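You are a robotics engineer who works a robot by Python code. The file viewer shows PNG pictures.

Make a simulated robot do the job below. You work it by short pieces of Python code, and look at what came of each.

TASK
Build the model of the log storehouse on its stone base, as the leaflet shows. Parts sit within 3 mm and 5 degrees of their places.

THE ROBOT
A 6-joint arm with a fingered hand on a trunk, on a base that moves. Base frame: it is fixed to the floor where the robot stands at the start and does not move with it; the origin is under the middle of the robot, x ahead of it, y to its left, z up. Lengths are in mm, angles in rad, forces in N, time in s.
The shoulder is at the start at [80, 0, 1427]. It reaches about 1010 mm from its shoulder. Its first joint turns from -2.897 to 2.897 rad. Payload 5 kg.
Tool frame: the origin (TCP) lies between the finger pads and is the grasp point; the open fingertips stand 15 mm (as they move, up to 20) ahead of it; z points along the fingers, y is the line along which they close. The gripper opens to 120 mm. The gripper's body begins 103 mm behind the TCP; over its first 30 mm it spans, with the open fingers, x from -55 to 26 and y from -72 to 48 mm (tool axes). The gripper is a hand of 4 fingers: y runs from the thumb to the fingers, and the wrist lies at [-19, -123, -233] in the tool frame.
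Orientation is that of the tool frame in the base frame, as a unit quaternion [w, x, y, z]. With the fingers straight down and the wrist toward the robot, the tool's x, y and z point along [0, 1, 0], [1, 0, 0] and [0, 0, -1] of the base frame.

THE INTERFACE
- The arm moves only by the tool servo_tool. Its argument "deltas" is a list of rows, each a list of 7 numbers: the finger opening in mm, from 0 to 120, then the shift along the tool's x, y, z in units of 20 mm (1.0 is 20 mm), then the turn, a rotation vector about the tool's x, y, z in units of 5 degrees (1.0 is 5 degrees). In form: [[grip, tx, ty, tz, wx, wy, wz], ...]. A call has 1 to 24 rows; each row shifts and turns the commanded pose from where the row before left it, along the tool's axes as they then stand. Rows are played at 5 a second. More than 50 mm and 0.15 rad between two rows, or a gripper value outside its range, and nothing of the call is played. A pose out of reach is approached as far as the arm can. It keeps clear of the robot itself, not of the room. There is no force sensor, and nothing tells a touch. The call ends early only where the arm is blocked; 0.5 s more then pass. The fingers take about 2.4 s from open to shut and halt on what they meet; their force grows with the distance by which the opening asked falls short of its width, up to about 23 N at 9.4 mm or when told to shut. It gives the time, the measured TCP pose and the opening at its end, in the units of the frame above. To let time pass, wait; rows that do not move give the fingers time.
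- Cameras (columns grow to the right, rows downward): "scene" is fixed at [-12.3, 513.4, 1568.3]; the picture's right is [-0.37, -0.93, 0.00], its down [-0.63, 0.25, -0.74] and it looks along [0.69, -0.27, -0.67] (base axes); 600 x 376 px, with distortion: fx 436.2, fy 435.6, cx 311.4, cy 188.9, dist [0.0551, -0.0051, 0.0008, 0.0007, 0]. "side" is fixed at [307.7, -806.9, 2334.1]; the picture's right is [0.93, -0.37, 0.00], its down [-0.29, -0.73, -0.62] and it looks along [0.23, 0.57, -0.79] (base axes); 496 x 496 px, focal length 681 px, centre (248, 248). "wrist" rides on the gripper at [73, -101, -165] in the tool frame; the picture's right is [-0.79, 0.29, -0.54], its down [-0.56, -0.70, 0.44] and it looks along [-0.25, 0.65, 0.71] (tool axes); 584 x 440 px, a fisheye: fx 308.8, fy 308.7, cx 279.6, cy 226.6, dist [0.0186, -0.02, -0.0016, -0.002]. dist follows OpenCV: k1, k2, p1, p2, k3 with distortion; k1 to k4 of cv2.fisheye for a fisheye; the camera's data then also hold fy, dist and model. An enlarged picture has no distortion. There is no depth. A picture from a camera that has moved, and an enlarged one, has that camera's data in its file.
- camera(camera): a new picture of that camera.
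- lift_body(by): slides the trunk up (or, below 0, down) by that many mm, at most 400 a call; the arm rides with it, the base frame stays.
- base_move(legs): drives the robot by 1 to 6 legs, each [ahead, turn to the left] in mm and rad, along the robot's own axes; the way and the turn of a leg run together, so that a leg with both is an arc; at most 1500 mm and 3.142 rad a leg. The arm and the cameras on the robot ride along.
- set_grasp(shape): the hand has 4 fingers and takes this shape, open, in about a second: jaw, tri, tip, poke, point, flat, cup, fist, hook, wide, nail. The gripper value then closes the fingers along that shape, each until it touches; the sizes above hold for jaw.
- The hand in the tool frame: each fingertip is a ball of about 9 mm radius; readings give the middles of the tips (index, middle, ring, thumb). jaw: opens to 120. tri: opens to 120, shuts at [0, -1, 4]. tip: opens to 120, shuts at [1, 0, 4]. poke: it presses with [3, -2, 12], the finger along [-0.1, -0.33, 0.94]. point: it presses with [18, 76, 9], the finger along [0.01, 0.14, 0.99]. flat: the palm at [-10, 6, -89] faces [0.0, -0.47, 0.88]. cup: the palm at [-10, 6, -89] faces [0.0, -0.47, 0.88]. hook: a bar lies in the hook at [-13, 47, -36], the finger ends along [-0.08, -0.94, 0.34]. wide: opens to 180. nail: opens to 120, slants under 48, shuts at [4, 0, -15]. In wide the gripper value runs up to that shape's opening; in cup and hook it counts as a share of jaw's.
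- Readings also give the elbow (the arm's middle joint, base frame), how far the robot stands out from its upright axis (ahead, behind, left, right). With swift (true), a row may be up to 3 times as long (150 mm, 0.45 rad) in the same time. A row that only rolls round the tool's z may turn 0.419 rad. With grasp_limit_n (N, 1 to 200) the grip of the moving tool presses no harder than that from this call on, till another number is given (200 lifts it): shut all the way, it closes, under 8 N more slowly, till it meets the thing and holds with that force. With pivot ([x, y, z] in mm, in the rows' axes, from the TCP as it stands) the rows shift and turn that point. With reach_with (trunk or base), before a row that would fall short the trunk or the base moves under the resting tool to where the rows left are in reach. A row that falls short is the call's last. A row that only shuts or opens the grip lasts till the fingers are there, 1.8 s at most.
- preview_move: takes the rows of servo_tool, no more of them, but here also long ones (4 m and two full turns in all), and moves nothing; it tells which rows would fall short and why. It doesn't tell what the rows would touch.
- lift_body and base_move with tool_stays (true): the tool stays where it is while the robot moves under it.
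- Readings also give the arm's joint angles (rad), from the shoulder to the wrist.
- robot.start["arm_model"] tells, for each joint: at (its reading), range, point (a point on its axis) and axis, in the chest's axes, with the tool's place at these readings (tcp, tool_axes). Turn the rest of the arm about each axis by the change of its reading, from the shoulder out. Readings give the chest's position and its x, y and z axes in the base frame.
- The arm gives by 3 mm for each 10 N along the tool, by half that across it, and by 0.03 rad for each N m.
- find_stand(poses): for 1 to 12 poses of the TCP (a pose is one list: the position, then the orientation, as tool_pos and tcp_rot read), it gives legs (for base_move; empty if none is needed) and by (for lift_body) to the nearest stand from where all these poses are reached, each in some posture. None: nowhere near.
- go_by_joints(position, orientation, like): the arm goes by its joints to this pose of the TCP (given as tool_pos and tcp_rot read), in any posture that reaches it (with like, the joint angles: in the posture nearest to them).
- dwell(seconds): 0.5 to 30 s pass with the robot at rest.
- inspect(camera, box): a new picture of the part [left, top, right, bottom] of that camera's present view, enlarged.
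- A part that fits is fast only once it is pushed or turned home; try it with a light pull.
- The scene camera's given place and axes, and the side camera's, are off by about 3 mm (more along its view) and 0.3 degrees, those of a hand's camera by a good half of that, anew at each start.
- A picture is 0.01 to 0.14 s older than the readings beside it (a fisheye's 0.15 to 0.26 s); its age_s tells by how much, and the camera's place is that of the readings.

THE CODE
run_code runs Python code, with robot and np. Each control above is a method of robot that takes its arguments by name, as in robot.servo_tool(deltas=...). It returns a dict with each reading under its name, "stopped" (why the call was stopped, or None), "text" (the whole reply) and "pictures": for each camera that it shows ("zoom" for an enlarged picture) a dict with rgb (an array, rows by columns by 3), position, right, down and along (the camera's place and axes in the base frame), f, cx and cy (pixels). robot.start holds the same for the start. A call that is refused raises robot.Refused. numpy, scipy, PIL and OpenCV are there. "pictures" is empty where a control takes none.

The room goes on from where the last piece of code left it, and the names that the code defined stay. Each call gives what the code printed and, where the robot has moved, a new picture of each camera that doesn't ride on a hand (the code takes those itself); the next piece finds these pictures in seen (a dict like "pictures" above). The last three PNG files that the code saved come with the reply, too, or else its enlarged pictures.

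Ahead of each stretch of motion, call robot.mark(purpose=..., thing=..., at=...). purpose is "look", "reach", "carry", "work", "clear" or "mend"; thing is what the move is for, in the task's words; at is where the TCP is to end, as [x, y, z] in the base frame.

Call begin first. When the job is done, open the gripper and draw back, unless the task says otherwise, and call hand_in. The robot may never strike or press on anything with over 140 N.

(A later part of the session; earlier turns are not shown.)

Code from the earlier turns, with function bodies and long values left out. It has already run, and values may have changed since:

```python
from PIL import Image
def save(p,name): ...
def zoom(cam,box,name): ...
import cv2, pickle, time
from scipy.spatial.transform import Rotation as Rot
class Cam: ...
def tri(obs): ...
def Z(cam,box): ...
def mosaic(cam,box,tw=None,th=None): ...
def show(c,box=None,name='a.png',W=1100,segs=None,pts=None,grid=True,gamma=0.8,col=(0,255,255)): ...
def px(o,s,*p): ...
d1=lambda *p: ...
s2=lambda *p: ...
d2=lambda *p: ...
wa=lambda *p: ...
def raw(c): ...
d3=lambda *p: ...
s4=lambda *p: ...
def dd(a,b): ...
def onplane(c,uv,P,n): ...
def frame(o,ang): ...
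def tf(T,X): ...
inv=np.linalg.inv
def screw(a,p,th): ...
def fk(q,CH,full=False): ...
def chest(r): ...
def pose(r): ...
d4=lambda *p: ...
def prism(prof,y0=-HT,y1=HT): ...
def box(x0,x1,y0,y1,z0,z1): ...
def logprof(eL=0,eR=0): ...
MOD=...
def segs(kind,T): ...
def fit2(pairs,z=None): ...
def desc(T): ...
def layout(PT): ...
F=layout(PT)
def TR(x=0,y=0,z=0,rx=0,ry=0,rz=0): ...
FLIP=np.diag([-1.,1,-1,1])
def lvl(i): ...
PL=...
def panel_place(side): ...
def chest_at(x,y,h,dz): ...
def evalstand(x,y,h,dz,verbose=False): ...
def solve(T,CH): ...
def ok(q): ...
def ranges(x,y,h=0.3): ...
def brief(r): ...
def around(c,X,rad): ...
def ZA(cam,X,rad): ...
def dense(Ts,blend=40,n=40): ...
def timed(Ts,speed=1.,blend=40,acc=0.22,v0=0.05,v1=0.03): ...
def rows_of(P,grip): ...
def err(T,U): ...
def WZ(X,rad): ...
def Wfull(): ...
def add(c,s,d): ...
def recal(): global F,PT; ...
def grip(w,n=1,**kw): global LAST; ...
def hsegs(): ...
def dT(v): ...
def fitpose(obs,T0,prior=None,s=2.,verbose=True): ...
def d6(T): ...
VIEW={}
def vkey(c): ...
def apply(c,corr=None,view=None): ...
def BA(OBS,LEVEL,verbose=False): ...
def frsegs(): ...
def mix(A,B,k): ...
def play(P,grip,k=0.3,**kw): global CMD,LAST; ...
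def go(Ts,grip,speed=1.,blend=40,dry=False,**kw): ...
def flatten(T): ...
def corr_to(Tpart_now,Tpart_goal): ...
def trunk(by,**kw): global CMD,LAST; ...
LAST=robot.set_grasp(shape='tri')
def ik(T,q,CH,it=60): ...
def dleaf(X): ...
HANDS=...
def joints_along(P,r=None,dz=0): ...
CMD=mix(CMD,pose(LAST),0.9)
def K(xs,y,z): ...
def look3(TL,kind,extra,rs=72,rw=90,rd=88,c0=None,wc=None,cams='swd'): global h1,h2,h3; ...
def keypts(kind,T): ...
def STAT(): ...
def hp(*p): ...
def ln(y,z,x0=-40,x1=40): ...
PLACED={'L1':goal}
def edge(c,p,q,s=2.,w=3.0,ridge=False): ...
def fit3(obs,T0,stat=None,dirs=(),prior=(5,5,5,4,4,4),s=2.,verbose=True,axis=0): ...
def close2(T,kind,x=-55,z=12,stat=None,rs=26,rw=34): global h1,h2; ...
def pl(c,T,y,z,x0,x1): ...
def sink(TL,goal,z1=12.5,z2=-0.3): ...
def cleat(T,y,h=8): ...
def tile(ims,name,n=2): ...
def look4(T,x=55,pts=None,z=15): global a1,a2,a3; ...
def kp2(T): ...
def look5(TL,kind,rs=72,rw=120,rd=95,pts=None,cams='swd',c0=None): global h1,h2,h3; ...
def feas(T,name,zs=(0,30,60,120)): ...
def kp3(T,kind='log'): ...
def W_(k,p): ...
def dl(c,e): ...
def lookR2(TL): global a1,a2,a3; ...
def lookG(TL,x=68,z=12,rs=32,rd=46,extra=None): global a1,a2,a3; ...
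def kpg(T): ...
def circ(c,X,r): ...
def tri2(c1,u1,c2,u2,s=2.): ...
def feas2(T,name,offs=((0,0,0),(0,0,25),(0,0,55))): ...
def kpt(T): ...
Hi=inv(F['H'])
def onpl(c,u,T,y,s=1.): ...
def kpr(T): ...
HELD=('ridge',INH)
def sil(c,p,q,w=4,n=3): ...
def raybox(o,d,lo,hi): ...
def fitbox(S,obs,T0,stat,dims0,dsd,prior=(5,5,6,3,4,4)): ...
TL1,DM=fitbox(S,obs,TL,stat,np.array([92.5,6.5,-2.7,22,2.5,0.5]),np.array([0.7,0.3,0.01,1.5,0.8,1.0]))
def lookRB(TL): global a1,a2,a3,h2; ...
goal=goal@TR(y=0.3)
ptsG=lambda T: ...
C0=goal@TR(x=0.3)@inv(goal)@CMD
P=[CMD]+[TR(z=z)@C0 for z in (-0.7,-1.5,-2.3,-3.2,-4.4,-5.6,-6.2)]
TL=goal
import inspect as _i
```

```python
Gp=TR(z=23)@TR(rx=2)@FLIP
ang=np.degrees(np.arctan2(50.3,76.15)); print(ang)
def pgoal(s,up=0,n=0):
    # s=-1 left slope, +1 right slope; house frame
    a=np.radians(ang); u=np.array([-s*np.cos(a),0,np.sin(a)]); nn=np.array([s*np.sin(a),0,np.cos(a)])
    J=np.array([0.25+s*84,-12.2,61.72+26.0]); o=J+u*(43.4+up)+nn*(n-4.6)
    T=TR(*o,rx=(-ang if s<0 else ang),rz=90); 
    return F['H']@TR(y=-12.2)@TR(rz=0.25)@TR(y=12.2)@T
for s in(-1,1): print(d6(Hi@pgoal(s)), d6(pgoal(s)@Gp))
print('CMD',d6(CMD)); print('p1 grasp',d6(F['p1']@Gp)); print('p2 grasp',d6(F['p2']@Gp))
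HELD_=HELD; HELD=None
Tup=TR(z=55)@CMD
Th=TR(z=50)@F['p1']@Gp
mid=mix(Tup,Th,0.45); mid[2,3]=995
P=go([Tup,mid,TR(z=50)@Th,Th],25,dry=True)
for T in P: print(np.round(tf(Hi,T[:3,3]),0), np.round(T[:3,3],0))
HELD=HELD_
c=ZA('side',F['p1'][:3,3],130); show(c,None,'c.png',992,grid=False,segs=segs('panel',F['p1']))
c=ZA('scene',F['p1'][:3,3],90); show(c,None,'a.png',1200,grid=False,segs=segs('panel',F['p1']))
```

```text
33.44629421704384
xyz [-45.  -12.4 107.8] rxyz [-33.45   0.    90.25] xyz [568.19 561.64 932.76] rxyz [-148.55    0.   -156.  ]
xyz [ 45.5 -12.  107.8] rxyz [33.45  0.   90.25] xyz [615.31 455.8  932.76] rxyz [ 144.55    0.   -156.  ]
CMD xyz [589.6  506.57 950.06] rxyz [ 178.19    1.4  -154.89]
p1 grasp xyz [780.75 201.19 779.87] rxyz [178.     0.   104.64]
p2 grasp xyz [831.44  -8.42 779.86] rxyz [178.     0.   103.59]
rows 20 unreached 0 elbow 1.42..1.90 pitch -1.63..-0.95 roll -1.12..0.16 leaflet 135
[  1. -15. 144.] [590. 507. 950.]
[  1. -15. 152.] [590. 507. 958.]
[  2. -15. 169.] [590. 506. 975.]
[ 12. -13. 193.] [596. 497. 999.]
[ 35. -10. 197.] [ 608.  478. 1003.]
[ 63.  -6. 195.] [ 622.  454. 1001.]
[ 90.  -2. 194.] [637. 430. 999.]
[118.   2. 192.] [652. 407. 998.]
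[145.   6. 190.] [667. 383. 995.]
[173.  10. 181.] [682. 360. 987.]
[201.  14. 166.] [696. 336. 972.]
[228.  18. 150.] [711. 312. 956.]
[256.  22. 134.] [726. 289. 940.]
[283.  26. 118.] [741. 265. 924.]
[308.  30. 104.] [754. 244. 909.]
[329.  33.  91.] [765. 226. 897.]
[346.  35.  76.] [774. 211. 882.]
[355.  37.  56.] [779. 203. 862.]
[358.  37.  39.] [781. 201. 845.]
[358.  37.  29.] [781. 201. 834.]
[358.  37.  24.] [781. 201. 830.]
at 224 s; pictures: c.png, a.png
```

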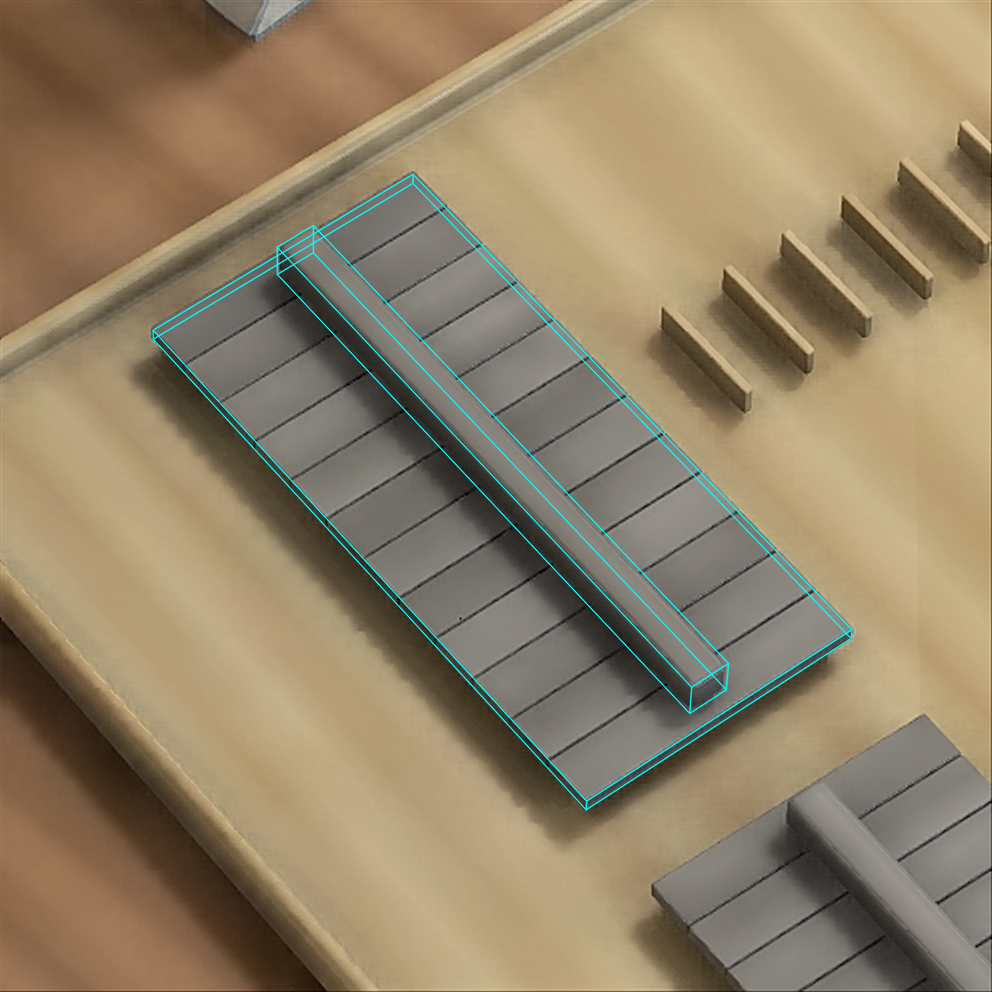

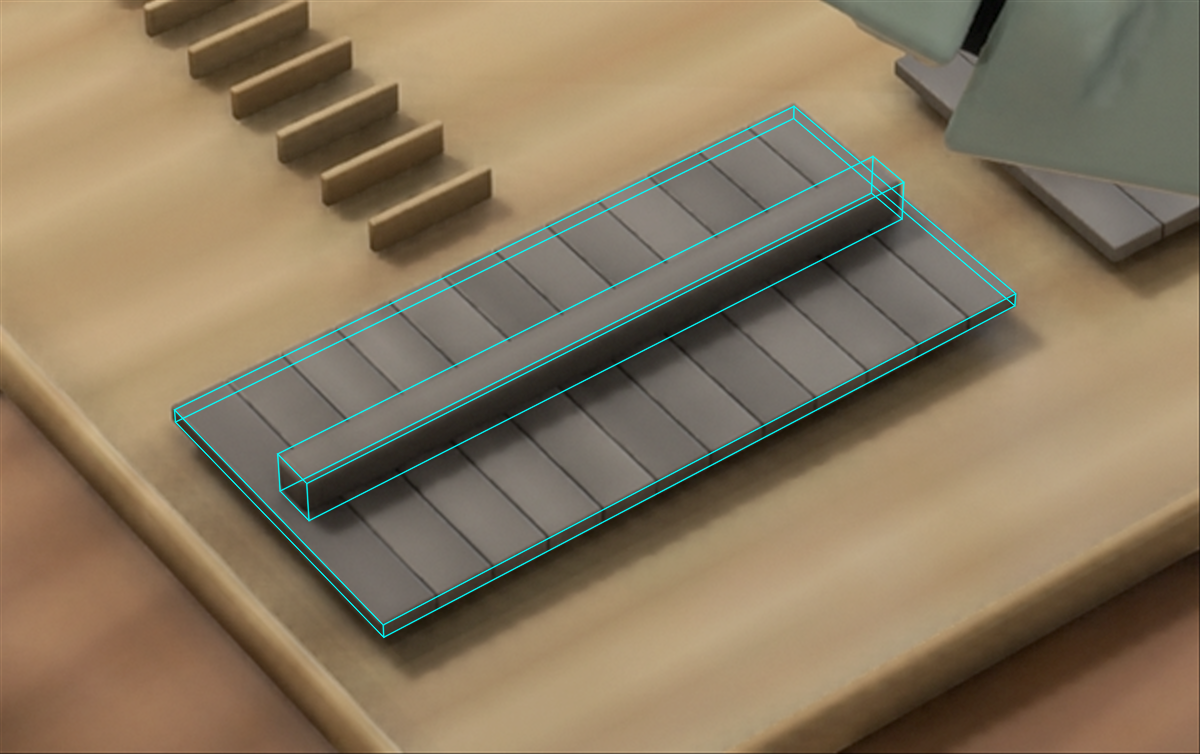

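```python
robot.mark(purpose='clear',thing='ridge beam',at=[float(v) for v in Tup[:3,3]])
RBlast=CMD@HELD[1]; print('RB by hand',d6(Hi@RBlast))
grip(26); HELD=None
robot.mark(purpose='reach',thing='left roof panel',at=[float(v) for v in (F['p1']@Gp)[:3,3]])
Th=TR(z=32)@F['p1']@Gp
go([TR(z=58)@CMD,mid,TR(z=55)@Th,Th],26)
PLACED['RB']=F['H']@TR(0.6,-12.26,129.0,rz=90.25)
TL=PLACED['RB']
ptsRB=lambda TL:np.r_[kpt(PLACED['GP']),kpt(PLACED['GW'])]
a1=ZA('scene',tf(TL,[0,0,0]),75); a3=ZA('side',tf(TL,[0,0,0]),110)
show(a1,None,'a.png',1200,grid=False,gamma=0.6,pts=ptsRB(TL),segs=segs('ridge',TL)); show(a3,None,'c.png',992,grid=False,gamma=0.6,pts=ptsRB(TL),segs=segs('ridge',TL))
show(a1,None,'b.png',1200,grid=False,gamma=0.6)
```

```text
RB by hand xyz [  2.34 -14.59 126.35] rxyz [-0.18 -1.4  90.76]
t 225.6 stop None pos [589.1, 508.3, 950.5] w 26.2 q [-0.845, 0.407, 0.0, 1.442, 0.606, -1.536, -1.108] trunk [-762.0, 78.0] base [220.5, 3.2, -0.006]
  tips [[11.4, 21.9, 5.5], [-12.5, 22.2, 4.7], [-33.4, -8.9, -66.8], [-0.7, -23.9, 3.2]]
rows 21 unreached 0 elbow 1.42..1.90 pitch -1.63..-0.90 roll -1.12..0.17 leaflet 131
t 230.1 stop None pos [782.7, 202.2, 811.9] w 26.4 q [-0.407, 0.028, 0.0, 1.55, -0.113, -0.906, 0.183] trunk [-762.0, 78.0] base [220.5, 3.2, -0.006]
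  tips [[10.7, 21.9, 5.0], [-12.5, 22.2, 4.7], [-32.3, -7.7, -65.0], [-0.7, -23.9, 3.2]]
  off aim: dp [1.95 1.01 0.03] drot(deg) [0.06 0.05 0.06]
at 230 s; pictures: scene, side, a.png, c.png, b.png
```

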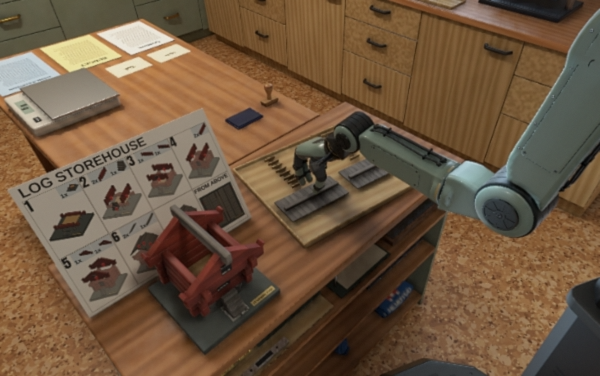

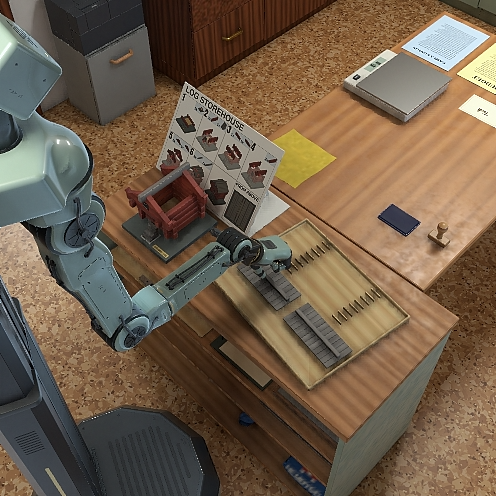

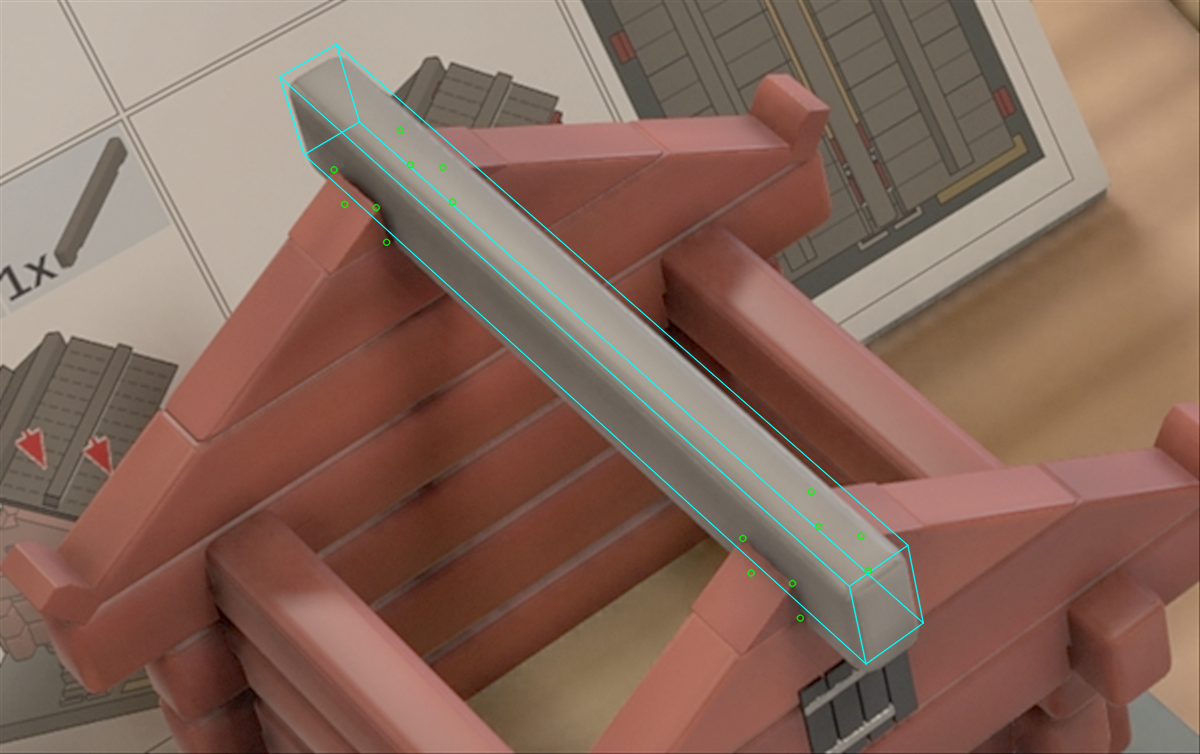

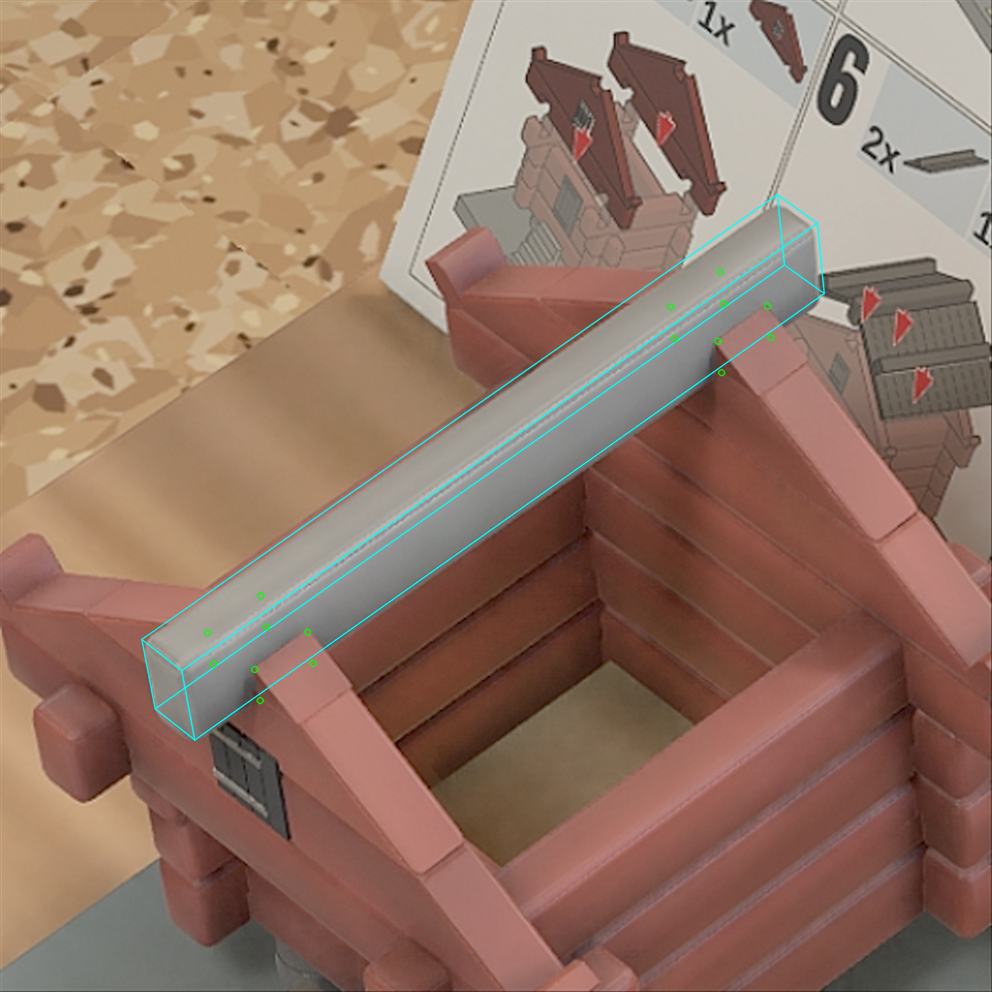

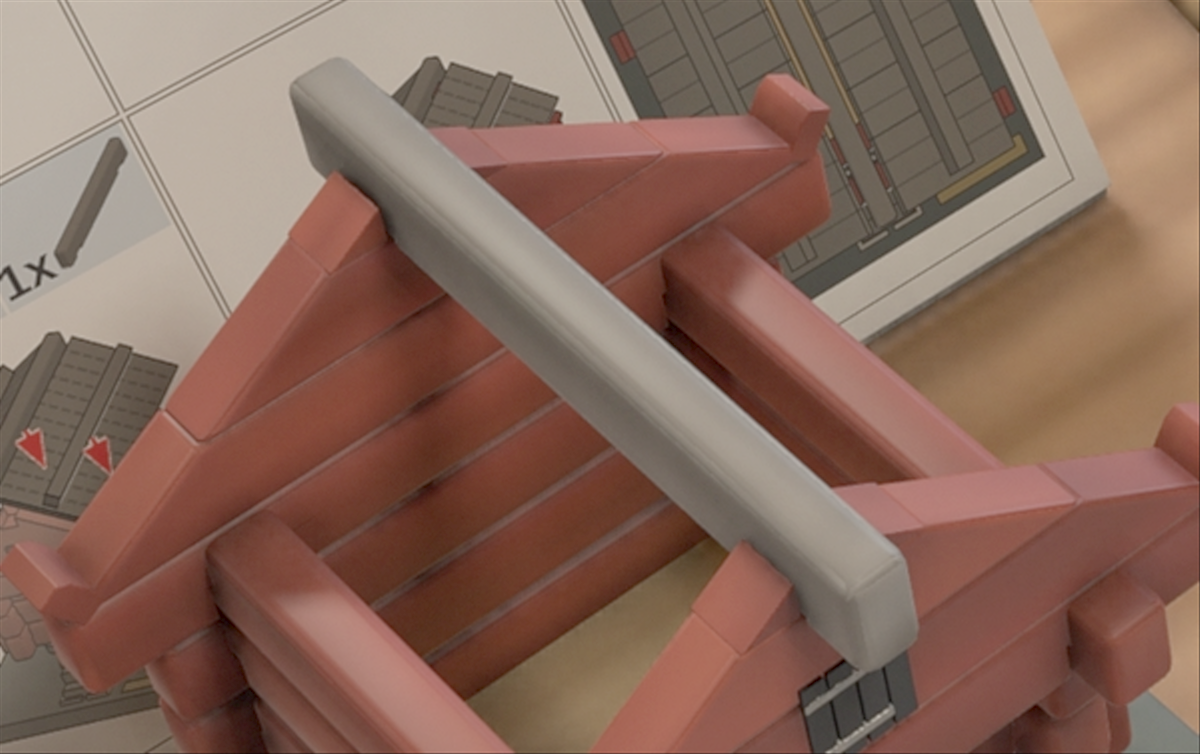

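```python
print(DM, dsd if 'dsd' in globals() else None, MOD['ridge'].reshape(-1,3).min(0), MOD['ridge'].reshape(-1,3).max(0))
S=[]
S+=sil(a1,(380,88),(470,168))+sil(a1,(520,212),(820,478))+sil(a1,(410,255),(710,535))+sil(a1,(300,76),(328,61),n=2)+sil(a1,(294,105),(305,152),n=2)+sil(a1,(882,664),(910,645),n=2)+sil(a1,(908,575),(916,625),n=2)+sil(a1,(812,625),(850,660),n=2)
S+=sil(a3,(230,580),(660,285))+sil(a3,(340,652),(700,385))+sil(a3,(700,256),(768,208),n=2)+sil(a3,(818,240),(824,285),n=2)+sil(a3,(146,655),(155,700),n=2)+sil(a3,(205,738),(245,710),n=2)
Tfit,dm=fitbox(S,[],PLACED['RB'],[],DM,np.array([.3,.15,.3,.3,.3,.1]))
print(d6(Hi@Tfit))
h2=WZ(F['p1'][:3,3],130); show(h2,None,'b.png',1168,grid=False,pts=keypts('panel',F['p1']),gamma=0.7)
h1=ZA('scene',tf(F['p1'],[0,0,15]),85); show(h1,None,'a.png',1200,grid=False,pts=keypts('panel',F['p1']),gamma=0.7)
h3=ZA('side',tf(F['p1'],[0,0,15]),120); show(h3,None,'c.png',992,grid=False,pts=keypts('panel',F['p1']),gamma=0.7)
```

```text
[93.01  6.74 -2.7  22.01  2.25  1.03] None [-92.5  -6.5   0. ] [92.5  6.5 22. ]
  edge scene offs [-0.27  0.69] mad 0.09
  edge scene offs [0.22 0.17] mad 0.03
  edge scene offs [ 1.2  -1.37] mad 0.01
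  edge scene offs [-0.53 -0.42] mad 0.01
  edge scene offs [ 0.79 -1.5 ] mad 0.02
  edge scene offs [ 0.74 -0.36] mad 0.01
  edge scene offs [-0.27 -0.8 ] mad 0.02
  edge scene offs [1.12 0.07] mad 0.05
  edge side offs [ 0.47 -1.55] mad 0.05
  edge side offs [-4.1   5.02] mad 0.05
  edge side offs [-0.57  0.52] mad 0.02
  edge side offs [1.97 0.57] mad 0.07
  edge side offs [0.58 0.15] mad 0.03
  edge side offs [-0.61 -0.27] mad 0.05
sil [ 0.1 -0.  -0.2 -0.   0.   0.   0.   0.1  0.1 -0.1 -0.1 -0.1 -0.2  0.2  0.2  0.1  0.2  0.   0.1  0.1  0.1  0.1  0.  -0.1 -0.1  0.1 -0.  -0.   0.1 -0.3 -0.4
 -0.1 -0.2] 
pts [] 
sd [0.15 0.12 0.25 0.57 0.13 0.06] dims [92.75  6.71 -2.76 22.07  2.32  1.03] view [-0.  0. -0. -0. -0.  0.]
xyz [  0.1  -12.75 128.05] rxyz [ 0.6  -0.07 89.99]
at 230 s; pictures: b.png, a.png, c.png
```

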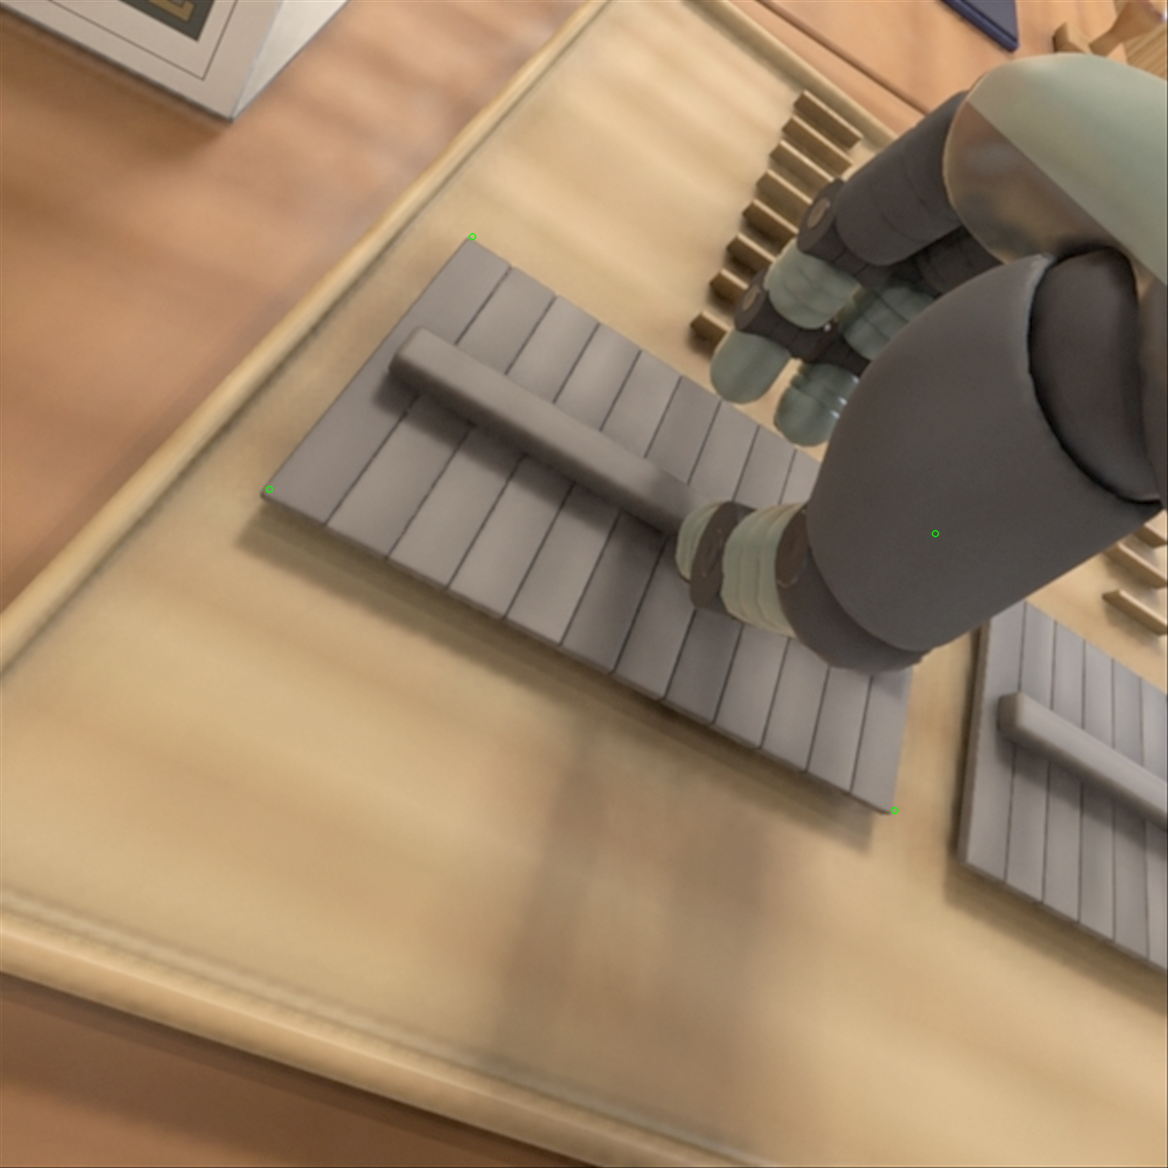

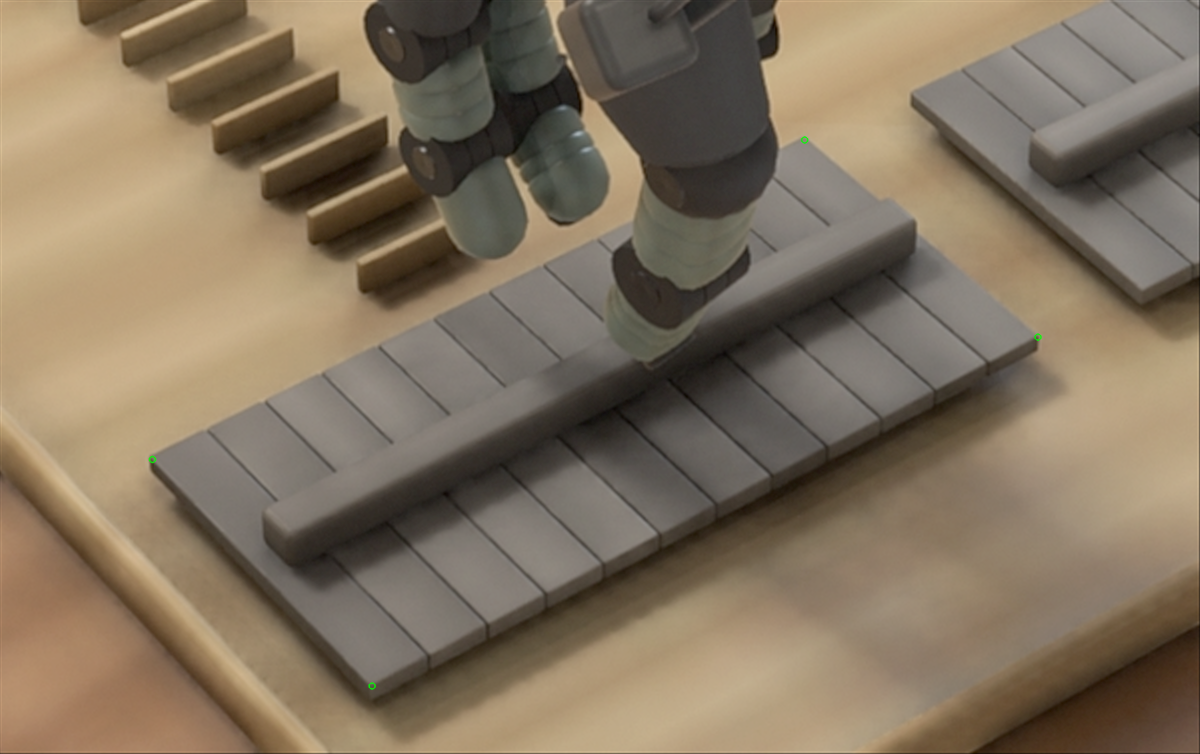

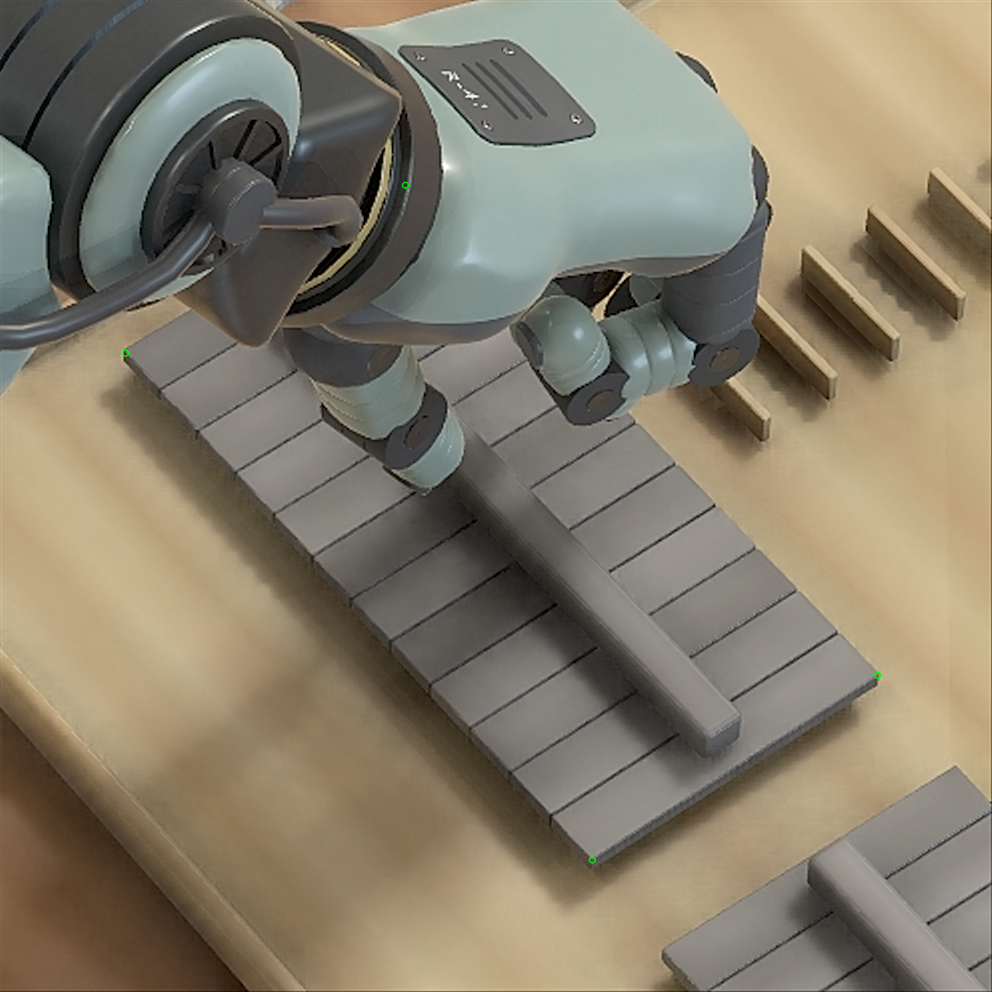

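```python
PLACED['RB']=Tfit
z1=ZA('scene',tf(F['p1'],[-85,20,3]),32); z2=ZA('scene',tf(F['p2'],[-85,20,3]),36); z3=ZA('side',tf(F['p2'],[88,0,3]),60); z4=ZA('side',tf(F['p1'],[88,0,3]),60); z5=ZA('scene',tf(F['p1'],[78,-40,3]),30)
i1=show(z1,None,None,900,grid=False,gamma=0.45); i2=show(z2,None,None,900,grid=False,gamma=0.45); i5=show(z5,None,None,900,grid=False,gamma=0.45)
Image.fromarray(np.vstack([i1,i2])).save('a.png')
i3=show(z3,None,None,800,grid=False,gamma=0.45); i4=show(z4,None,None,800,grid=False,gamma=0.45)
Image.fromarray(np.hstack([i3,i4])).save('c.png')
z6=WZ(tf(F['p2'],[-85,0,3]),55); show(z6,None,'b.png',1168,grid=False,gamma=0.5)
```

```text
at 230 s; pictures: a.png, c.png, b.png
```

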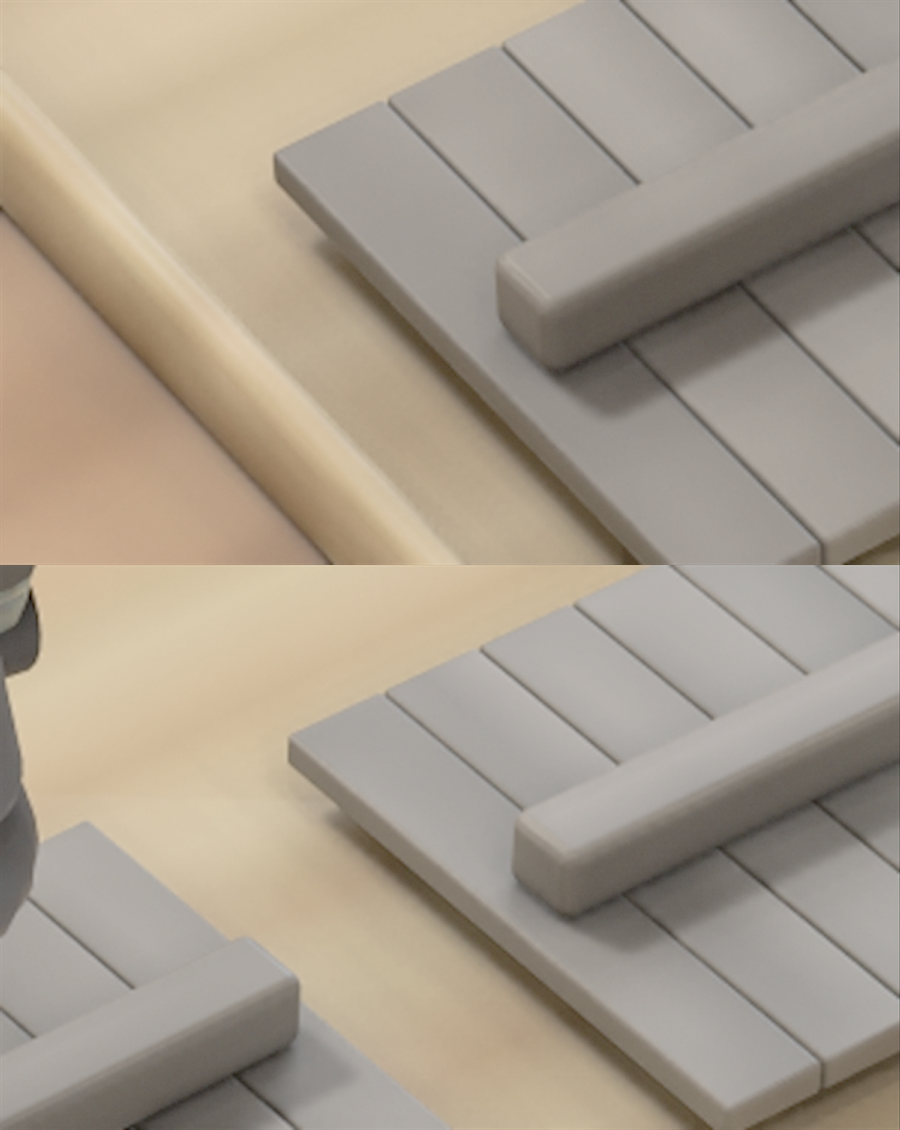

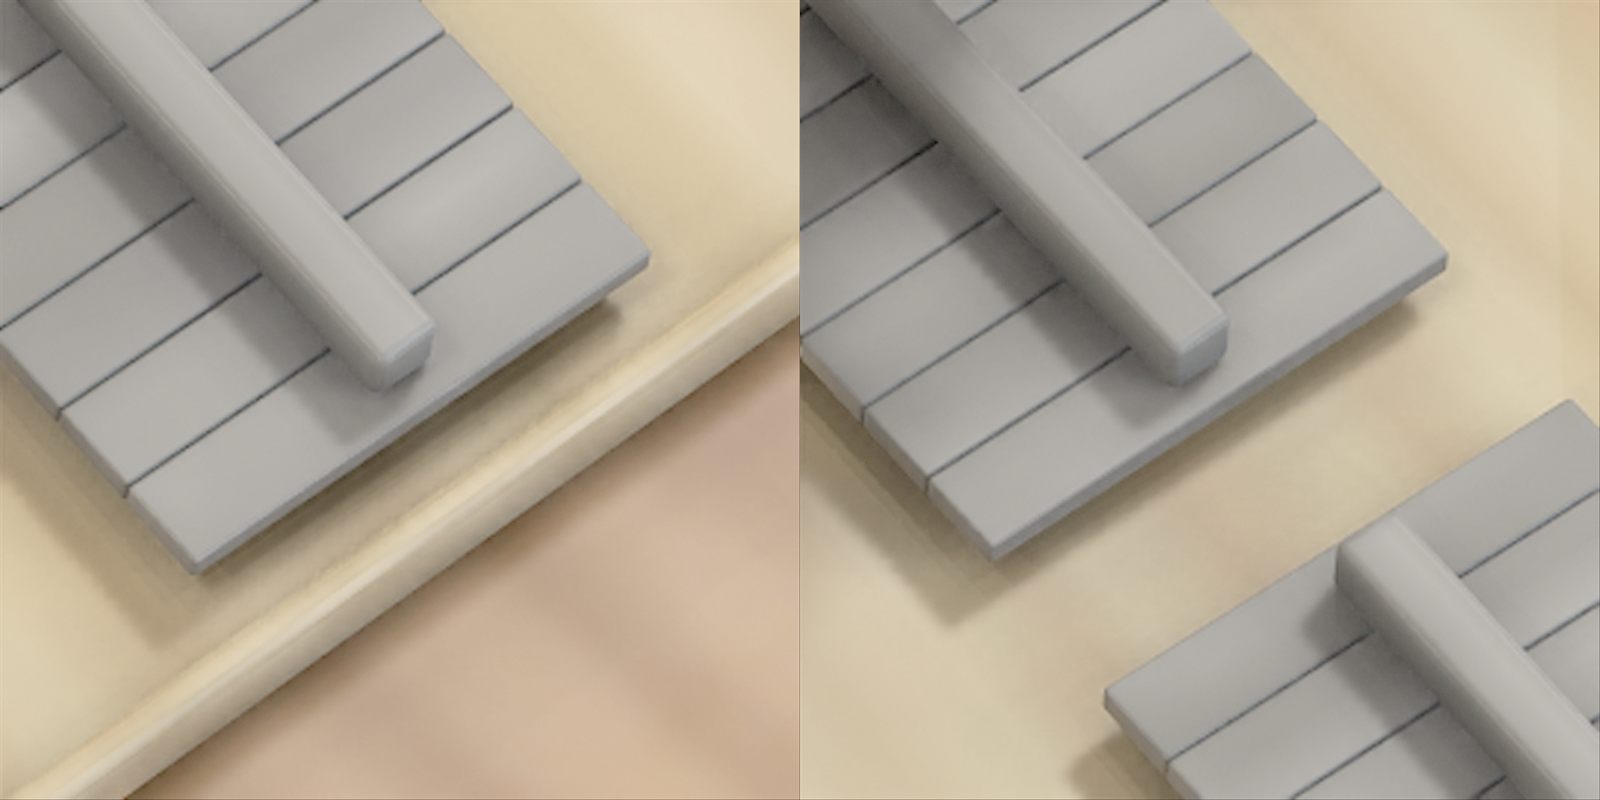

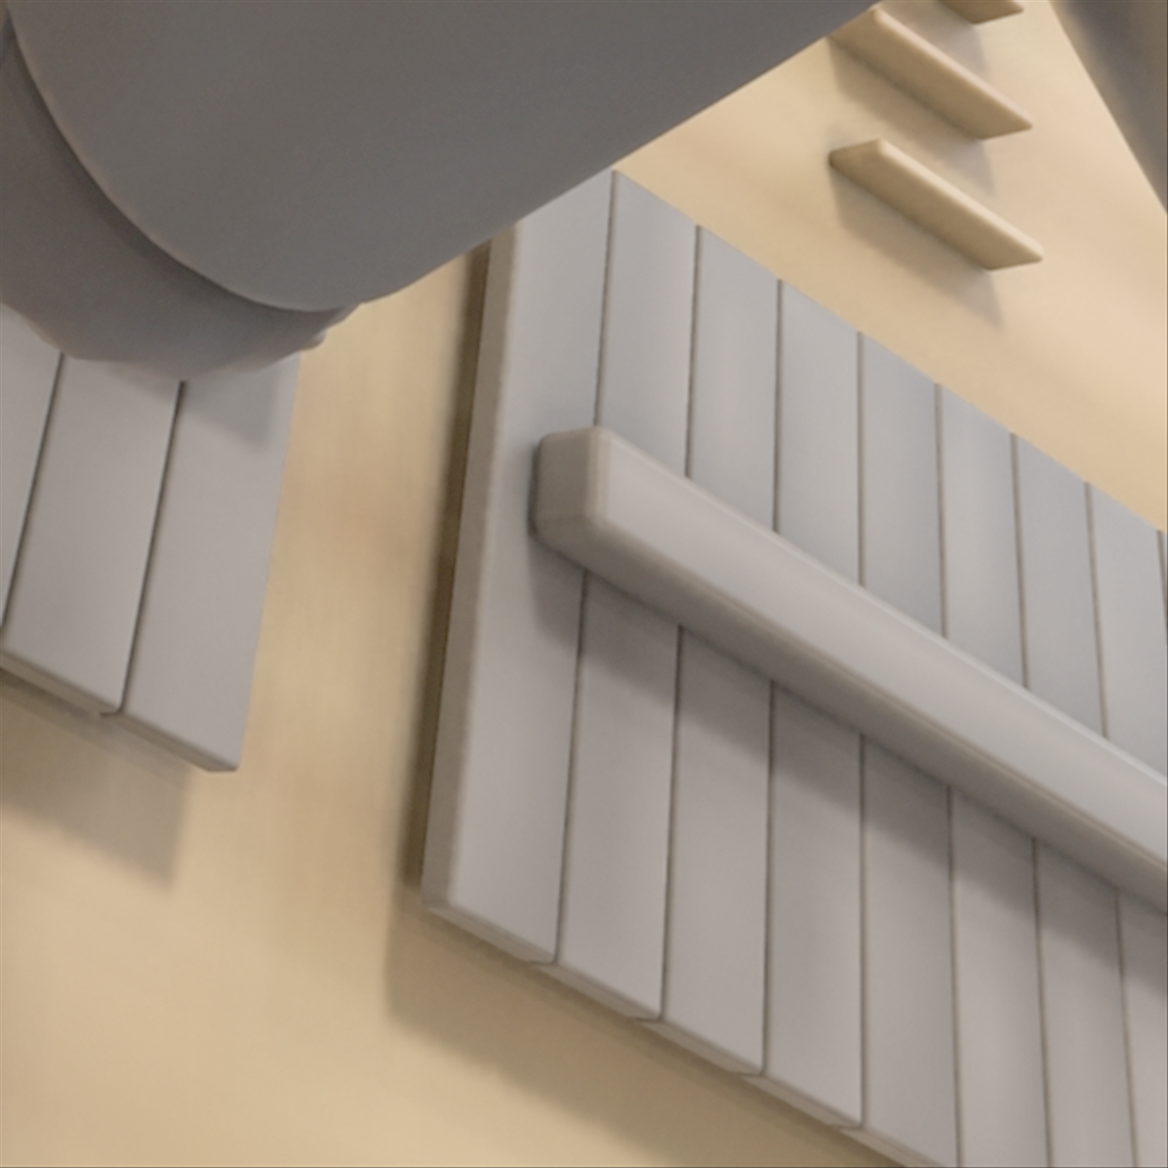

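```python
K=lambda x,y,z=8.6:[x,y,z]
def crop(c,us,s=2,R=30,Z_=5,pts=None,gamma=0.6):
    out=[]
    for u in us:
        x,y=u[0]/s,u[1]/s; r=R/s
        im=show(c,[x-r,y-r,x+r,y+r],None,2*R*Z_,grid=False,gamma=gamma,pts=pts)
        m=R*Z_; 
        for k in range(-R,R+1,10):
            cv2.line(im,(m+k*Z_,0),(m+k*Z_,6),(255,255,0),1); cv2.line(im,(0,m+k*Z_),(6,m+k*Z_),(255,255,0),1)
        cv2.drawMarker(im,(m,m),(255,0,0),cv2.MARKER_CROSS,9,1); cv2.putText(im,'%d,%d'%tuple(u),(10,20),0,0.5,(255,255,0),1,cv2.LINE_AA)
        out.append(im)
    return np.hstack(out)
r1=crop(h2,[(470,238),(263,493),(891,812),(410,350)]); r2=crop(h1,[(152,459),(372,686),(1037,338),(805,140)]); r3=crop(h3,[(125,353),(592,860),(878,676),(720,725)])
Image.fromarray(np.vstack([r1,r2,r3])).save('a.png')
print(VIEW.keys() if len(VIEW)<8 else list(VIEW.items())[-6:])
```

```text
[((np.float64(551.7), np.float64(444.0), np.float64(1074.8)), array([ 0.4 , -1.03, -0.52,  0.11, -0.18, -0.66])), ((np.float64(547.5), np.float64(439.8), np.float64(1062.4)), array([ 0.  ,  0.  , -0.  , -0.02,  0.04, -0.03])), ((np.float64(599.9), np.float64(564.4), np.float64(1089.0)), array([ 0.  , -0.  , -0.  , -0.  ,  0.01,  0.01])), ((np.float64(571.3), np.float64(380.9), np.float64(1135.3)), array([-0.05,  0.96,  0.58, -0.19,  0.25,  0.05])), ((np.float64(565.2), np.float64(381.6), np.float64(1116.7)), array([ 1.66,  1.03, -1.66, -0.05,  0.02,  0.05])), ((np.float64(566.2), np.float64(379.1), np.float64(1111.9)), array([-0.13,  1.87,  0.38, -0.38,  0.11,  0.38]))]
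at 230 s; pictures: a.png
```

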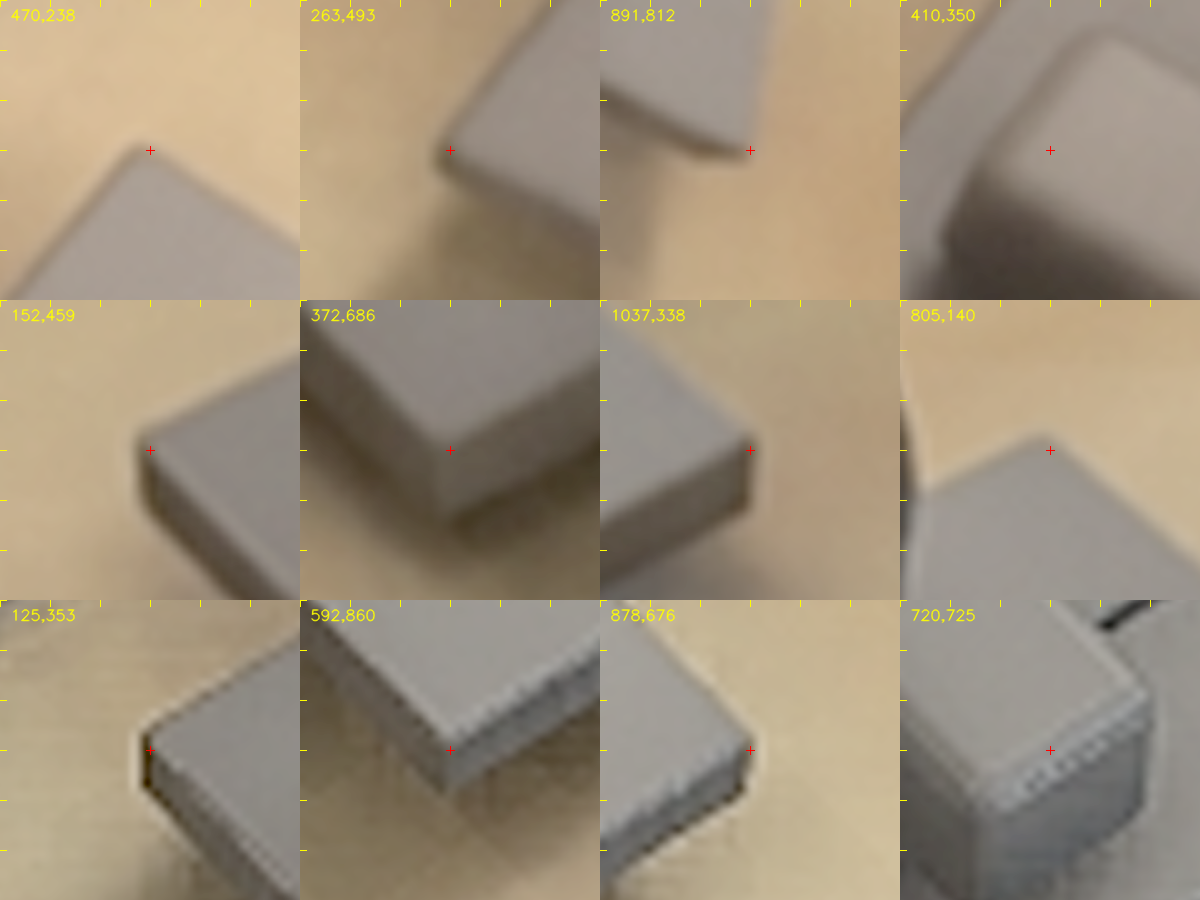

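```python
A,B=92.5,43.4
obs=[(h2,[(K(-A,B),(468.3,235.8)),(K(-A,-B),(260.8,492.5)),(K(A,-B),(890.8,811.8))]),
     (h1,[(K(-A,B),(149.5,456.8)),(K(-A,-B),(371,685.3)),(K(A,-B),(1038.8,335.3)),(K(A,B),(803.8,136.3))]),
     (h3,[(K(-A,-B),(123.3,350.3)),(K(A,-B),(591.7,859.3)),(K(A,B),(879.3,673.5))])]
T1=fit3(obs,F['p1'],prior=(3,3,2,.5,.5,2)); print(d6(T1)); print(d6(inv(F['p1'])@T1))
v=VIEW[vkey(h2)]
def truehand(c,r=None):
    v=VIEW[vkey(c)]; T=pose(r or LAST).copy(); T[:3,:3]=Rot.from_rotvec(np.radians(v[3:])).as_matrix()@T[:3,:3]; T[:3,3]+=v[:3]; return T
print('hand in panel frame (vision)',d6(inv(T1)@truehand(h2))); print('(reading)',d6(inv(T1)@pose(LAST))); print('(cmd)',d6(inv(T1)@CMD))
tips=np.array([[11,21.9,5.2],[-12.5,22.2,4.7],[-0.7,-23.9,3.2]])
def balls(c,T,tips,r=9):
    out=[]
    for X in tf(T,tips):
        d=X-c.C; d/=np.linalg.norm(d); a=np.cross(d,[0,0,1]); a/=np.linalg.norm(a); b=np.cross(d,a)
        th=np.linspace(0,2*np.pi,25); P=X+r*(np.cos(th)[:,None]*a+np.sin(th)[:,None]*b); out+=[[P[i],P[i+1]] for i in range(24)]
    return out
z1=ZA('scene',tf(pose(LAST),[0,0,0]),35); show(z1,None,'a.png',1200,grid=False,segs=balls(z1,truehand(h2),tips),gamma=0.6)
show(h2,None,'b.png',1168,grid=False,segs=balls(h2,truehand(h2),tips)+list(segs('panel',T1)),gamma=0.7)
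```

```text
res [0.21 0.27 0.12 0.42 0.21 0.36 0.18 0.42 0.21 0.54] 
 sd [0.15 0.21 0.25 0.21 0.14 0.1 ] view [ 1.21 -0.42  0.49 -0.12  0.07 -0.11]
xyz [780.72 201.3  757.5 ] rxyz [  0.32   0.05 -75.32]
xyz [-0.12  0.    0.64] rxyz [0.32 0.05 0.04]
hand in panel frame (vision) xyz [ 0.29  3.51 54.86] rxyz [178.45   0.07 179.92]
(reading) xyz [-0.42  2.45 54.38] rxyz [ 178.35   -0.02 -179.97]
(cmd) xyz [-0.08  0.94 54.37] rxyz [178.33   0.03 179.98]
at 230 s; pictures: a.png, b.png
```

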